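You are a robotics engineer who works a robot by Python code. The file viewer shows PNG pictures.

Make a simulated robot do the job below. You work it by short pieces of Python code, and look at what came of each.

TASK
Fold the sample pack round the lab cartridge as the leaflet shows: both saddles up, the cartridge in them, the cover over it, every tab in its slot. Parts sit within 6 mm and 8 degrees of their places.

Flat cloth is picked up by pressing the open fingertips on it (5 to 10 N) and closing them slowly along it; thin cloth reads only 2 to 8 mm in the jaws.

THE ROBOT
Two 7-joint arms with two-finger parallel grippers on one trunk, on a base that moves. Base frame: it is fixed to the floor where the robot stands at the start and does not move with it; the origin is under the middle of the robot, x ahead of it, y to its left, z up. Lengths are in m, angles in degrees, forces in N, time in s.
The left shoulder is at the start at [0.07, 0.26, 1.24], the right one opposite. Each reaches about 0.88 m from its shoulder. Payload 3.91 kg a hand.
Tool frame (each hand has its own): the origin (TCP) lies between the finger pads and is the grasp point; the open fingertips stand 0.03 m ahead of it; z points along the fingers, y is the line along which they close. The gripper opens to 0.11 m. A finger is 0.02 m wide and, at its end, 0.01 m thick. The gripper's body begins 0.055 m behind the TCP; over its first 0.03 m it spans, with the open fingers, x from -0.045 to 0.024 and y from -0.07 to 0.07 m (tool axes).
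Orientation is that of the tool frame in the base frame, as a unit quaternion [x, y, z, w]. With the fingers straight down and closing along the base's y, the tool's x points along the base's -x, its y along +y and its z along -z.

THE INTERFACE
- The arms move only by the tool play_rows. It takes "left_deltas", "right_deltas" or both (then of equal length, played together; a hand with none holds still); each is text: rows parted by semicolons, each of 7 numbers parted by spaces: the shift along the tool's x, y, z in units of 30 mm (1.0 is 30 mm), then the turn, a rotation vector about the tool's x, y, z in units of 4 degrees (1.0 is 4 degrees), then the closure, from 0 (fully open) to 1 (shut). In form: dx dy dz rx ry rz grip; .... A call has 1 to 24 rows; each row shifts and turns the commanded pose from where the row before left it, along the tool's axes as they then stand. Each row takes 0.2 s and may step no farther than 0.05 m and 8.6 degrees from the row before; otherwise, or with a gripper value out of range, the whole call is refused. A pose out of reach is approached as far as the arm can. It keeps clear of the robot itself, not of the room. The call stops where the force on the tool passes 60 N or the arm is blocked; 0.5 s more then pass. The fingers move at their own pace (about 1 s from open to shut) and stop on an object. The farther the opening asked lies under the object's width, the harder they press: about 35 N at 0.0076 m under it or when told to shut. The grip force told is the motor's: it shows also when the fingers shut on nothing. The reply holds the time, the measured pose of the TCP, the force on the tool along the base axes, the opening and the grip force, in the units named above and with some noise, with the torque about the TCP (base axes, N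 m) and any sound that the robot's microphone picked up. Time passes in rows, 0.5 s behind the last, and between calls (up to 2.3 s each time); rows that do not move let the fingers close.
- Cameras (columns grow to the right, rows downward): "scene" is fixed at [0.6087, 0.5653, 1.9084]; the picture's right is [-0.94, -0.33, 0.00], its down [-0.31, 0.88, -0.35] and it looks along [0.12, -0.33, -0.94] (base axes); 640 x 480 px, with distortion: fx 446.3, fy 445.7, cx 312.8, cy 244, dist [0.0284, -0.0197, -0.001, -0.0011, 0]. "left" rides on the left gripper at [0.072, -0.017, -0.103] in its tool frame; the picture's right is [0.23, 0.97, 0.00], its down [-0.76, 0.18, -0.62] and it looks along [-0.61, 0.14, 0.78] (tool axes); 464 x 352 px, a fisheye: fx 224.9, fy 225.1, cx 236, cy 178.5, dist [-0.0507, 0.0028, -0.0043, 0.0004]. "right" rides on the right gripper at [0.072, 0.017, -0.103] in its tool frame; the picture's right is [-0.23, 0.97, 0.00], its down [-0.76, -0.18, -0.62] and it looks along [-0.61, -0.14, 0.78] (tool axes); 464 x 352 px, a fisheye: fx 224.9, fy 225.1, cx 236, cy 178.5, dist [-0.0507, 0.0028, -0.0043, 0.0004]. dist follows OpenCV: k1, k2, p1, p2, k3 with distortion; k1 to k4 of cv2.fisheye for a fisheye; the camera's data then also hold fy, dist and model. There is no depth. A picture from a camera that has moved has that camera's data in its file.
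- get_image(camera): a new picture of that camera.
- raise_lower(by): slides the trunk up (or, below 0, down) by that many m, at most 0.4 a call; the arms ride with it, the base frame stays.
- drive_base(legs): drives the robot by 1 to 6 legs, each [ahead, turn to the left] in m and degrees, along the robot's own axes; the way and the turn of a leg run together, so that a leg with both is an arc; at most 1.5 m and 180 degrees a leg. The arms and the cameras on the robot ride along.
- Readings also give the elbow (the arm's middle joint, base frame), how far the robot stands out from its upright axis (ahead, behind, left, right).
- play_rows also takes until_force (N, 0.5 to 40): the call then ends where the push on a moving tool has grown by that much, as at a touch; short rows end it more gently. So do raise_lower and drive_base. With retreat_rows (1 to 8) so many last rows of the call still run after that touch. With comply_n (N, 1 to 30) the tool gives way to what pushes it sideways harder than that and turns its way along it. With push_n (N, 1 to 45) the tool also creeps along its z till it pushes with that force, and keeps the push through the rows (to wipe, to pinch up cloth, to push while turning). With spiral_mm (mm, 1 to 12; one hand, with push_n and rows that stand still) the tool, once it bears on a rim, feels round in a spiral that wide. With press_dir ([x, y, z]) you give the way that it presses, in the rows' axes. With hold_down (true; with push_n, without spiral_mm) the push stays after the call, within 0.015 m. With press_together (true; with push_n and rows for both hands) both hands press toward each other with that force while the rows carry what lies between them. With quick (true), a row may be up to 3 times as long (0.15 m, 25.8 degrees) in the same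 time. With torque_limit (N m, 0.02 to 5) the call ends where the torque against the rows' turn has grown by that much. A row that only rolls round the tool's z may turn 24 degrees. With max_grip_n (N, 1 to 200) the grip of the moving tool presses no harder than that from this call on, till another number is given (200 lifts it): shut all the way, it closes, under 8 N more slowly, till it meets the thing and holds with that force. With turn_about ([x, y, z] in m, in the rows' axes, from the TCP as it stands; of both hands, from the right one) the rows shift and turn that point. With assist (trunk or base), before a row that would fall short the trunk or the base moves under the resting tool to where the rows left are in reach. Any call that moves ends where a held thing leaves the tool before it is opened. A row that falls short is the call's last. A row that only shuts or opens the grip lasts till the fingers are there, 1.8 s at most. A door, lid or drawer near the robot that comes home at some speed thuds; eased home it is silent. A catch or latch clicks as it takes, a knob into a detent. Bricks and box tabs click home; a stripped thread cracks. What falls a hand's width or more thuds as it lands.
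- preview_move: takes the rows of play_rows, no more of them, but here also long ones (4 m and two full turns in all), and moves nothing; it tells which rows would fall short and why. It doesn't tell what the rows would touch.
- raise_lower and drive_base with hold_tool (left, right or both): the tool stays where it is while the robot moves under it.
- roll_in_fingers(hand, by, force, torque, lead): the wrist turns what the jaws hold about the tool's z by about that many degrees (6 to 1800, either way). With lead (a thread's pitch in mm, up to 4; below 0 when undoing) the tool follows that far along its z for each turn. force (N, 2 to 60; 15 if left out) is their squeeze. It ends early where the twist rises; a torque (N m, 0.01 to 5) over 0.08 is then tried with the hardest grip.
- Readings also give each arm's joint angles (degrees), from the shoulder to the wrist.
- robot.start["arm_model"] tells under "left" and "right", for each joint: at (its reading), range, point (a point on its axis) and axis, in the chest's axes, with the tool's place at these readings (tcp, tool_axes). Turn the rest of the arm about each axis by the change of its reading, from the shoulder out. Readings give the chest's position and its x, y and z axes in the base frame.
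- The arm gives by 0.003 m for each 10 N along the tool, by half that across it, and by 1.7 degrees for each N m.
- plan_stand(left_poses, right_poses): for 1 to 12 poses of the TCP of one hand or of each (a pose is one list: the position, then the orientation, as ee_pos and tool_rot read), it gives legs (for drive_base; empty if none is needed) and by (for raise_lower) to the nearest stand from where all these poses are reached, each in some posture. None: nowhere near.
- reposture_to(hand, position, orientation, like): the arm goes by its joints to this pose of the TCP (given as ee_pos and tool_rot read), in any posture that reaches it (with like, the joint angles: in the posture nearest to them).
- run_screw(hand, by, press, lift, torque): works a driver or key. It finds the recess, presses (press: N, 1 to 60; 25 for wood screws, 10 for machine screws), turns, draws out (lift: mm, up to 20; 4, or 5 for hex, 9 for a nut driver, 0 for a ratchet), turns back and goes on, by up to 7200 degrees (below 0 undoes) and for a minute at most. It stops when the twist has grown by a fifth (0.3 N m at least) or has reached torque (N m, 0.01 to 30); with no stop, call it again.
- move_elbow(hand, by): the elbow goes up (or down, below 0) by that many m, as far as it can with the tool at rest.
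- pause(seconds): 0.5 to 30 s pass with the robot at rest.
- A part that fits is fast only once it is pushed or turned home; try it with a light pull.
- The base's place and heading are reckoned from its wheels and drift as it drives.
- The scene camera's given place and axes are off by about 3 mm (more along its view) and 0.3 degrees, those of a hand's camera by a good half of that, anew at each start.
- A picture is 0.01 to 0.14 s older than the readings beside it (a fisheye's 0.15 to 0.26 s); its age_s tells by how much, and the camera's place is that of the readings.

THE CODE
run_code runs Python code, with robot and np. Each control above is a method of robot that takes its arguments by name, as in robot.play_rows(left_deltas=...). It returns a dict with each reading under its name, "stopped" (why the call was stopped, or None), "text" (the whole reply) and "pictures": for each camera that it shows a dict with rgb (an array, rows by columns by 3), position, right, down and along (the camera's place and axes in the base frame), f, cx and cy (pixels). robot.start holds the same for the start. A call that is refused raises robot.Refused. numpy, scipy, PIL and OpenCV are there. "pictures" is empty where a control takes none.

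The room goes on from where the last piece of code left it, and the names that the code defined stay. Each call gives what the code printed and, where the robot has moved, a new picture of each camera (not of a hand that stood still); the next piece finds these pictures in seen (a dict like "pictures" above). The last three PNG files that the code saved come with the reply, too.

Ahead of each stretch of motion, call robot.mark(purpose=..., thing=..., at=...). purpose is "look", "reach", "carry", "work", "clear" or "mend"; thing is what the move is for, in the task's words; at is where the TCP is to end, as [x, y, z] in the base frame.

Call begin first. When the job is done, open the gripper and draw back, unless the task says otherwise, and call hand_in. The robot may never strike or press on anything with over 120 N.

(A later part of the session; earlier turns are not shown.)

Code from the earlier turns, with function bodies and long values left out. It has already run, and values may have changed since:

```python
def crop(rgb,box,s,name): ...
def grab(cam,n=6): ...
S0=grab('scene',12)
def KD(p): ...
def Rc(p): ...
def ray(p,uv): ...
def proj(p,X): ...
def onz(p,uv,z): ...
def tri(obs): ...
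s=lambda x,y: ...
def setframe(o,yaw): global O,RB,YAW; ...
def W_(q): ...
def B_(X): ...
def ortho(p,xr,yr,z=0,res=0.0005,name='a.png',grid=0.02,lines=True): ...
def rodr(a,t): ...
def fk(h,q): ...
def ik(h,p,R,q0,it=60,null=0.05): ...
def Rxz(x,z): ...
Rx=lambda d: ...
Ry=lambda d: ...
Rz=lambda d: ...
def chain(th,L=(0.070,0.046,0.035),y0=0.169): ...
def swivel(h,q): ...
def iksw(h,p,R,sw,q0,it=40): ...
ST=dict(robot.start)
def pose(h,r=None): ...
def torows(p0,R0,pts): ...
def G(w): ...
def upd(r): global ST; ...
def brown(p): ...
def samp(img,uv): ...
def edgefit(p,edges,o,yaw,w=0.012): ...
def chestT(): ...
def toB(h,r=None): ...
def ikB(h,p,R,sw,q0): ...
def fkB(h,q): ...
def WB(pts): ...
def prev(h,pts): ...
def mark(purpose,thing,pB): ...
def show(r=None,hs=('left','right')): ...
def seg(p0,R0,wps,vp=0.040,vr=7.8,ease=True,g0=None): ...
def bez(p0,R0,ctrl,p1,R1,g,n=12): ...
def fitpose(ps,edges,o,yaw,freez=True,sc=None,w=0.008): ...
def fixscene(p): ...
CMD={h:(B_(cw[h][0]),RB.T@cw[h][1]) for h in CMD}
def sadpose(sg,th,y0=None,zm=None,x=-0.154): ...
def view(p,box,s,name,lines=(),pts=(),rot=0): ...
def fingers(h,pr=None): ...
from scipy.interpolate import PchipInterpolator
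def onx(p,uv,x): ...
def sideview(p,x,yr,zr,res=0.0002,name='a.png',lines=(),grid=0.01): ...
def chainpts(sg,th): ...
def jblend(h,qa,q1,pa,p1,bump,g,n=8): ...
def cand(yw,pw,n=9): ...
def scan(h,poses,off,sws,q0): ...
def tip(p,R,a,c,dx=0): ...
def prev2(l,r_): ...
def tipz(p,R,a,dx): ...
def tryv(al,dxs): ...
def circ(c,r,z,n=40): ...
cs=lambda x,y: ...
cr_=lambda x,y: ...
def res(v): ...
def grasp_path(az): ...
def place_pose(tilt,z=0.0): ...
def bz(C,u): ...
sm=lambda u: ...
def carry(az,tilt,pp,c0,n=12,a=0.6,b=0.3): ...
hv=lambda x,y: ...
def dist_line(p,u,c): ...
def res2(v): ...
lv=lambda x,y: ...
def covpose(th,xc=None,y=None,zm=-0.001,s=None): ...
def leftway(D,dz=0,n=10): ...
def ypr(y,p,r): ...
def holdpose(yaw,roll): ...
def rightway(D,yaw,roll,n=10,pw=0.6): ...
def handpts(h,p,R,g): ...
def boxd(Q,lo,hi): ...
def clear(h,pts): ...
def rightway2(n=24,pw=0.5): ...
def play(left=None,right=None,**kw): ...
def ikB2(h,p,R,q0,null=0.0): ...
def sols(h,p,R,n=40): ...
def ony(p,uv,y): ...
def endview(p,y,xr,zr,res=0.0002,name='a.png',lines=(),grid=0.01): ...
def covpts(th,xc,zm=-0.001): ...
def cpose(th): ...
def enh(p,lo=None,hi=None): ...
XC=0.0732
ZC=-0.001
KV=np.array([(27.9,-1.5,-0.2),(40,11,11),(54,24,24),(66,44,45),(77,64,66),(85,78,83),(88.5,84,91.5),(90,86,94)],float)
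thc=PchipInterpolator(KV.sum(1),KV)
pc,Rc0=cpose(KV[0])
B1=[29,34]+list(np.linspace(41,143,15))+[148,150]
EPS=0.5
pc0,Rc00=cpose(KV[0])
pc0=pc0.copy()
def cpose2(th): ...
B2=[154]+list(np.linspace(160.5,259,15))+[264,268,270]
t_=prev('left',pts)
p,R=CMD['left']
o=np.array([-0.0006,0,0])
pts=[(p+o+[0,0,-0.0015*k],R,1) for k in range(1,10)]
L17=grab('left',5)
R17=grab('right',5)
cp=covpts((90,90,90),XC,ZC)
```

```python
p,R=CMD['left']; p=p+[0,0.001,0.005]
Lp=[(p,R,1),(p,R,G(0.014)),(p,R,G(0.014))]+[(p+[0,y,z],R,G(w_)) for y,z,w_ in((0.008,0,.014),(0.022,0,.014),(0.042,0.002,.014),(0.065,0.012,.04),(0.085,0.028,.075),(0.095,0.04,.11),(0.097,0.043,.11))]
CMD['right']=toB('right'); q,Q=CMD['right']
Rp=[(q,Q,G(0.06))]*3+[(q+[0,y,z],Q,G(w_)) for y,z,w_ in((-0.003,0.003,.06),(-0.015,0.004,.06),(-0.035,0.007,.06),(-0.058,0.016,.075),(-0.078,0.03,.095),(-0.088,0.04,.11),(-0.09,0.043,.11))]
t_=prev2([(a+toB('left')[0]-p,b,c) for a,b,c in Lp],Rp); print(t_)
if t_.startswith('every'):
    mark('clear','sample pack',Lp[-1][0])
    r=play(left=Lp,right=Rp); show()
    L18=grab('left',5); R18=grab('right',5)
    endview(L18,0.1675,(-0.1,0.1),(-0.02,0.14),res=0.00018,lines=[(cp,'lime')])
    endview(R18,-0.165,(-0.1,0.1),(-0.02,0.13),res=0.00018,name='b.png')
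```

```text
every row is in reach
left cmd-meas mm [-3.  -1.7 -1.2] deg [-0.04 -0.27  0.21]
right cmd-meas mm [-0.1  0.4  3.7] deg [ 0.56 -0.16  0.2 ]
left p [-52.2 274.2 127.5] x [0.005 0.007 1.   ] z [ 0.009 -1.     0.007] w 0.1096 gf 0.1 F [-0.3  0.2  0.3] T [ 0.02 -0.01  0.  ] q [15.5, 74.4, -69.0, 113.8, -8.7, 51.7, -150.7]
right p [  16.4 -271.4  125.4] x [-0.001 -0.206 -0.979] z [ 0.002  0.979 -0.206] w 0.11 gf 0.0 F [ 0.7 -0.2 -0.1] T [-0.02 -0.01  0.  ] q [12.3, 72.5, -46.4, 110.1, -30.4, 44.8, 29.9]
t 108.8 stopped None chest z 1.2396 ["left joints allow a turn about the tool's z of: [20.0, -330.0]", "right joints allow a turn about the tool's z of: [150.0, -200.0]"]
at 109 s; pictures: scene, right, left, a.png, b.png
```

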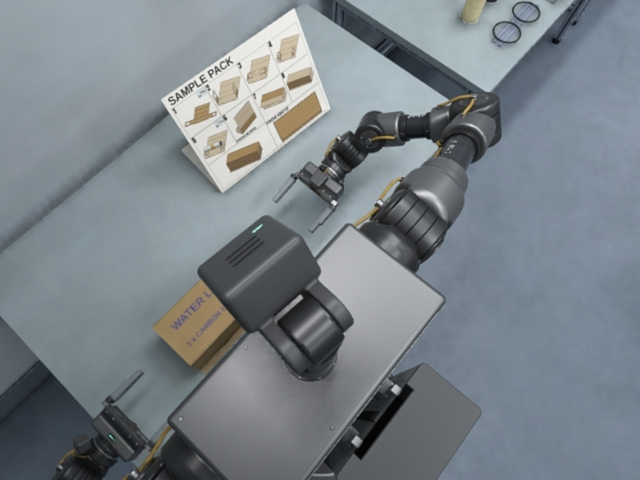

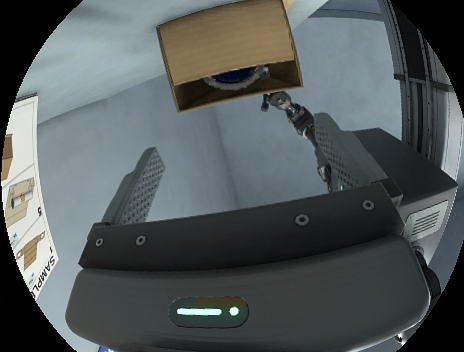

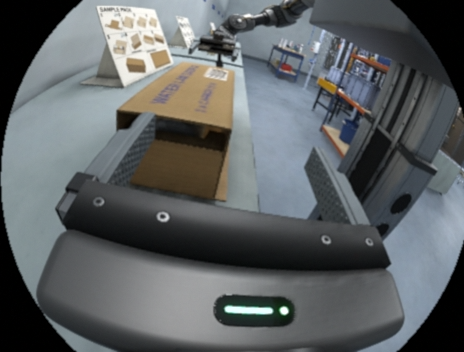

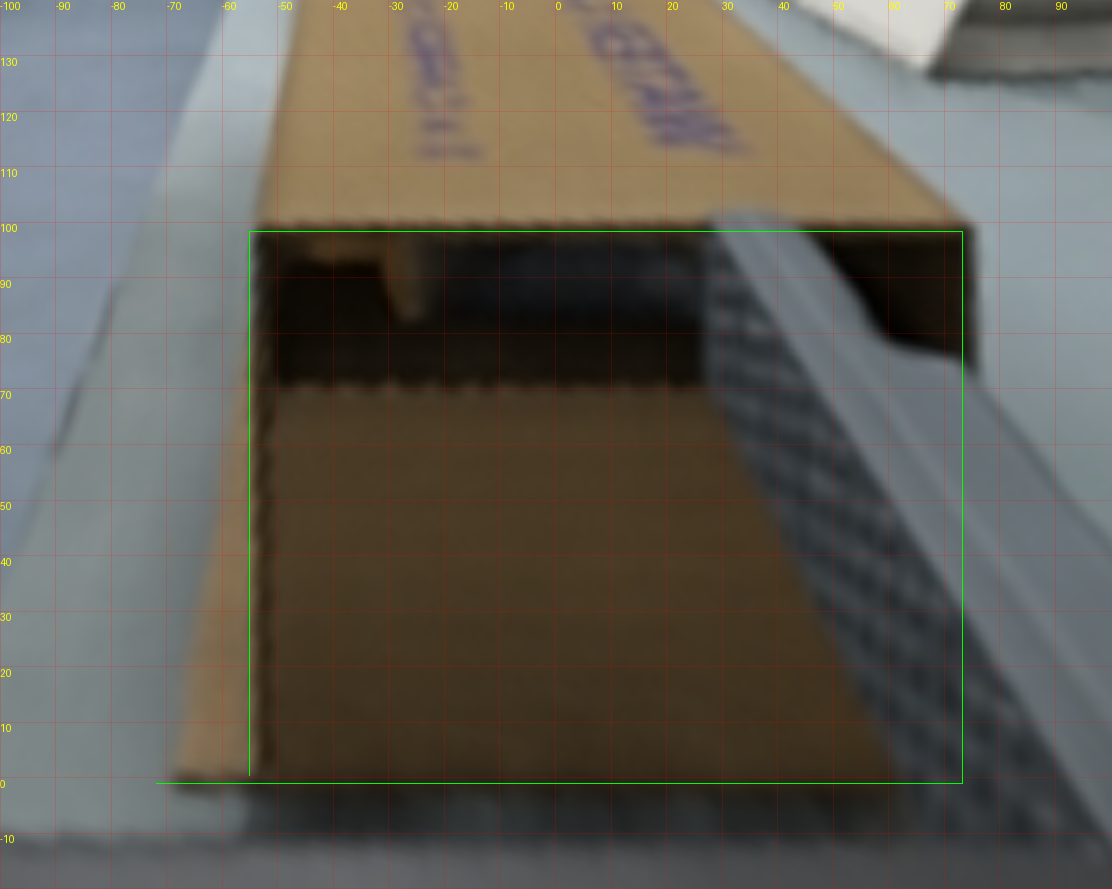

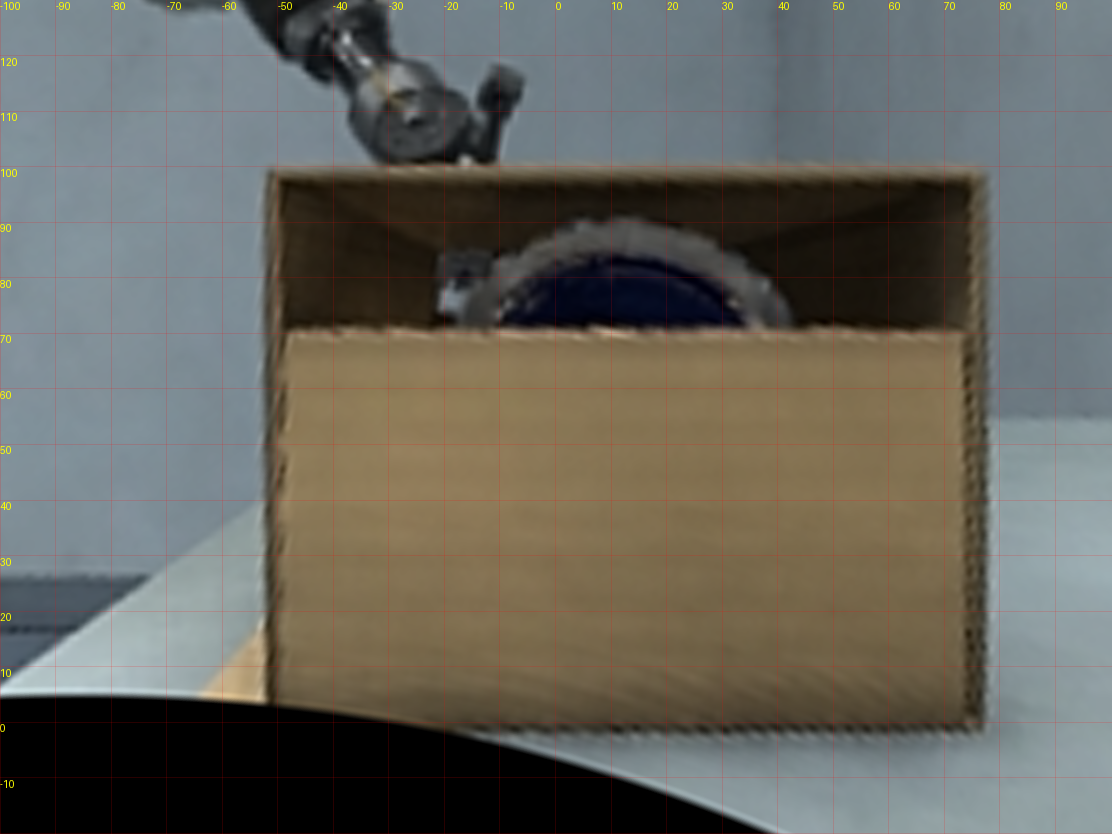

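```python
r=upd(robot.pause(seconds=2)); print([l for l in r['text'].split('\n') if 'heard' in l])
R19=grab('right',5); L19=grab('left',5); S19=grab('scene',5)
for a,b,box in((R18,R19,(150,0,310,115)),(L18,L19,(115,55,240,200))):
    d_=np.abs(a['f32']-b['f32'])[box[1]:box[3],box[0]:box[2]]; print(d_.mean().round(2),np.percentile(d_,99.5).round(1))
print('leaflet change',np.abs(S19['f32']-S0['f32'])[20:180,180:290].mean().round(2))
crop(L19['rgb'],(90,30,290,220),5,'a.png')
```

```text
[]
4.68 61.8
2.24 19.2
leaflet change 2.63
at 111 s; pictures: scene, left, a.png
```

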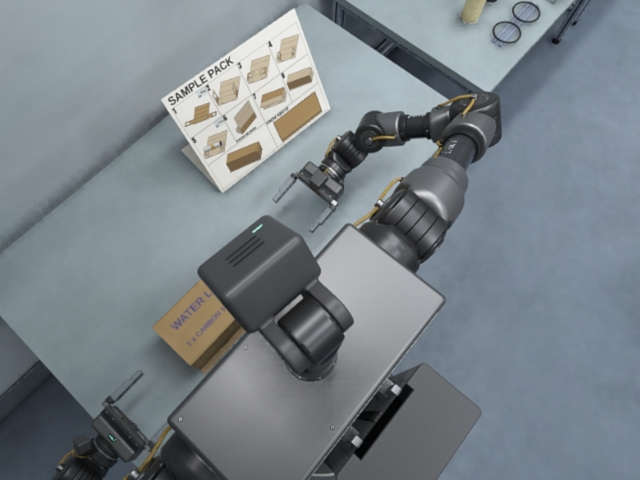

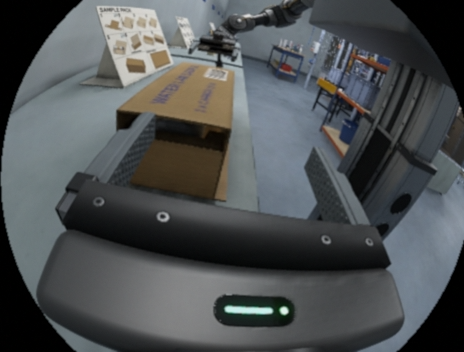

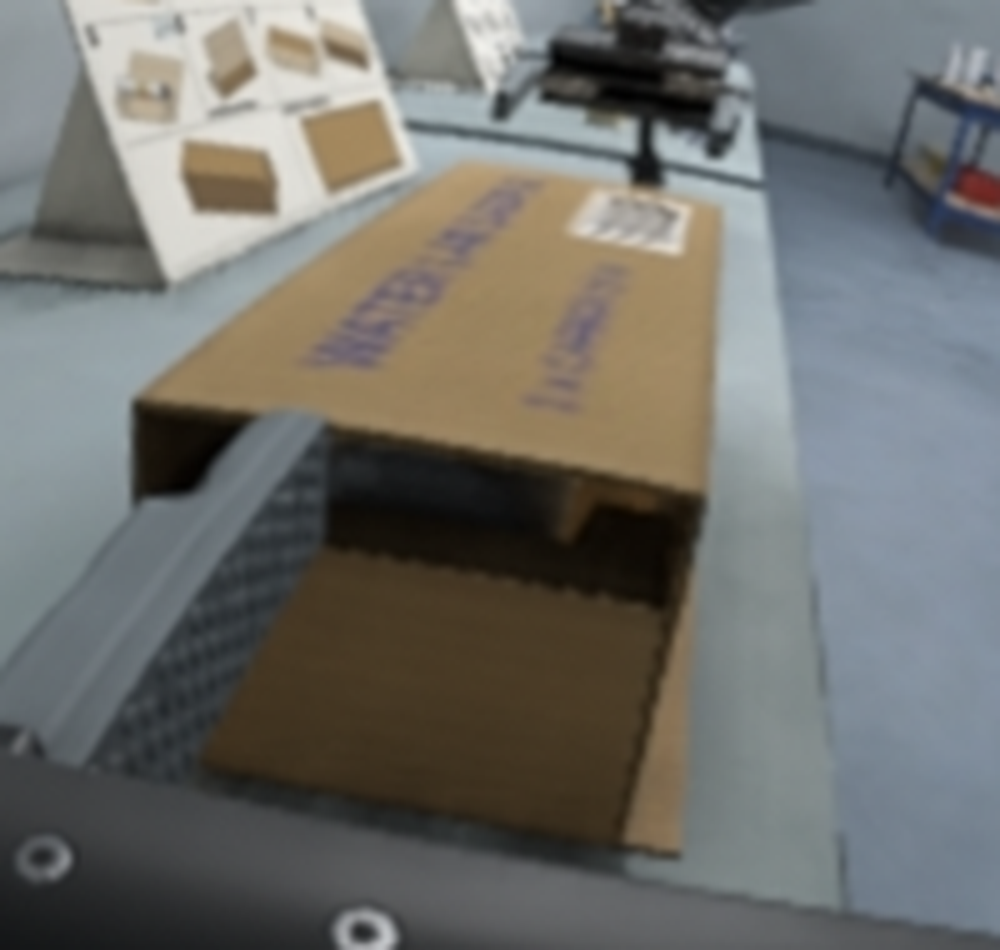

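```python
endview(R19,-0.165,(-0.1,0.1),(-0.02,0.13),res=0.00018,name='b.png')
print(B_(R18['position']),B_(R19['position']))
```

```text
[-0.0008 -0.3863  0.0775] [-0.001  -0.3864  0.078 ]
at 111 s; pictures: b.png
```

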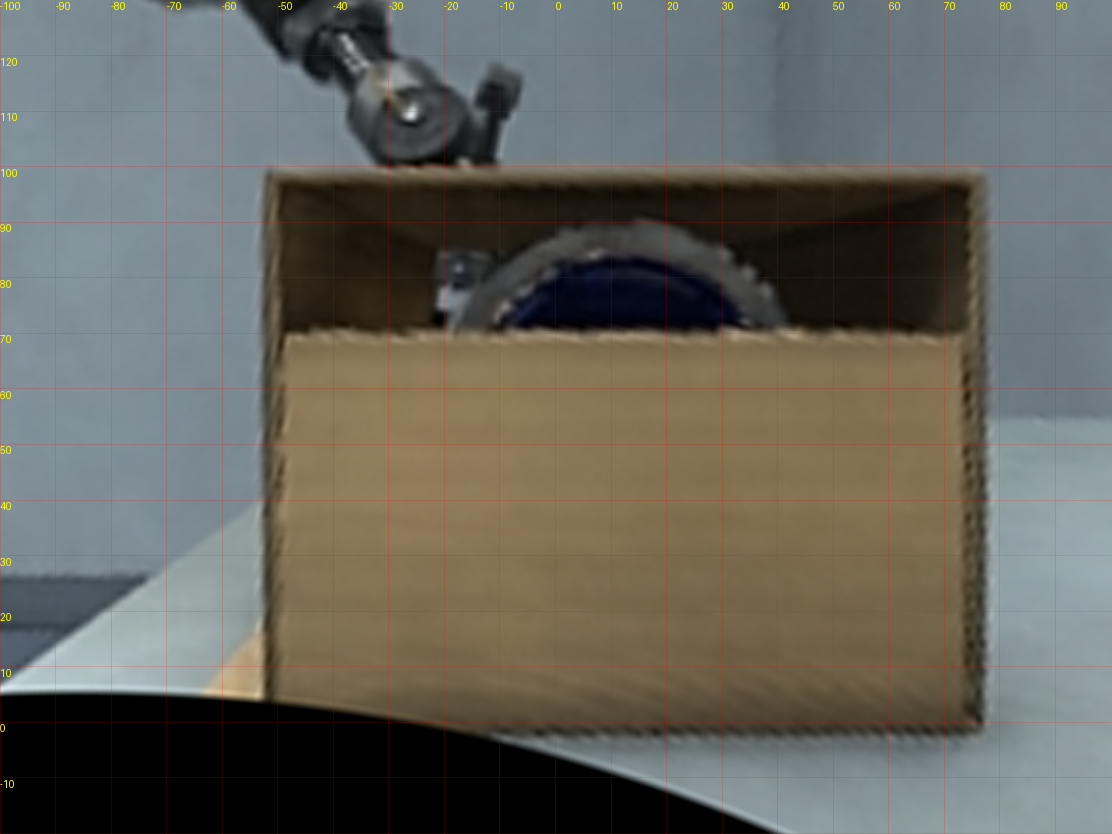

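Request:
hand_in()

```text
Handed in.
```

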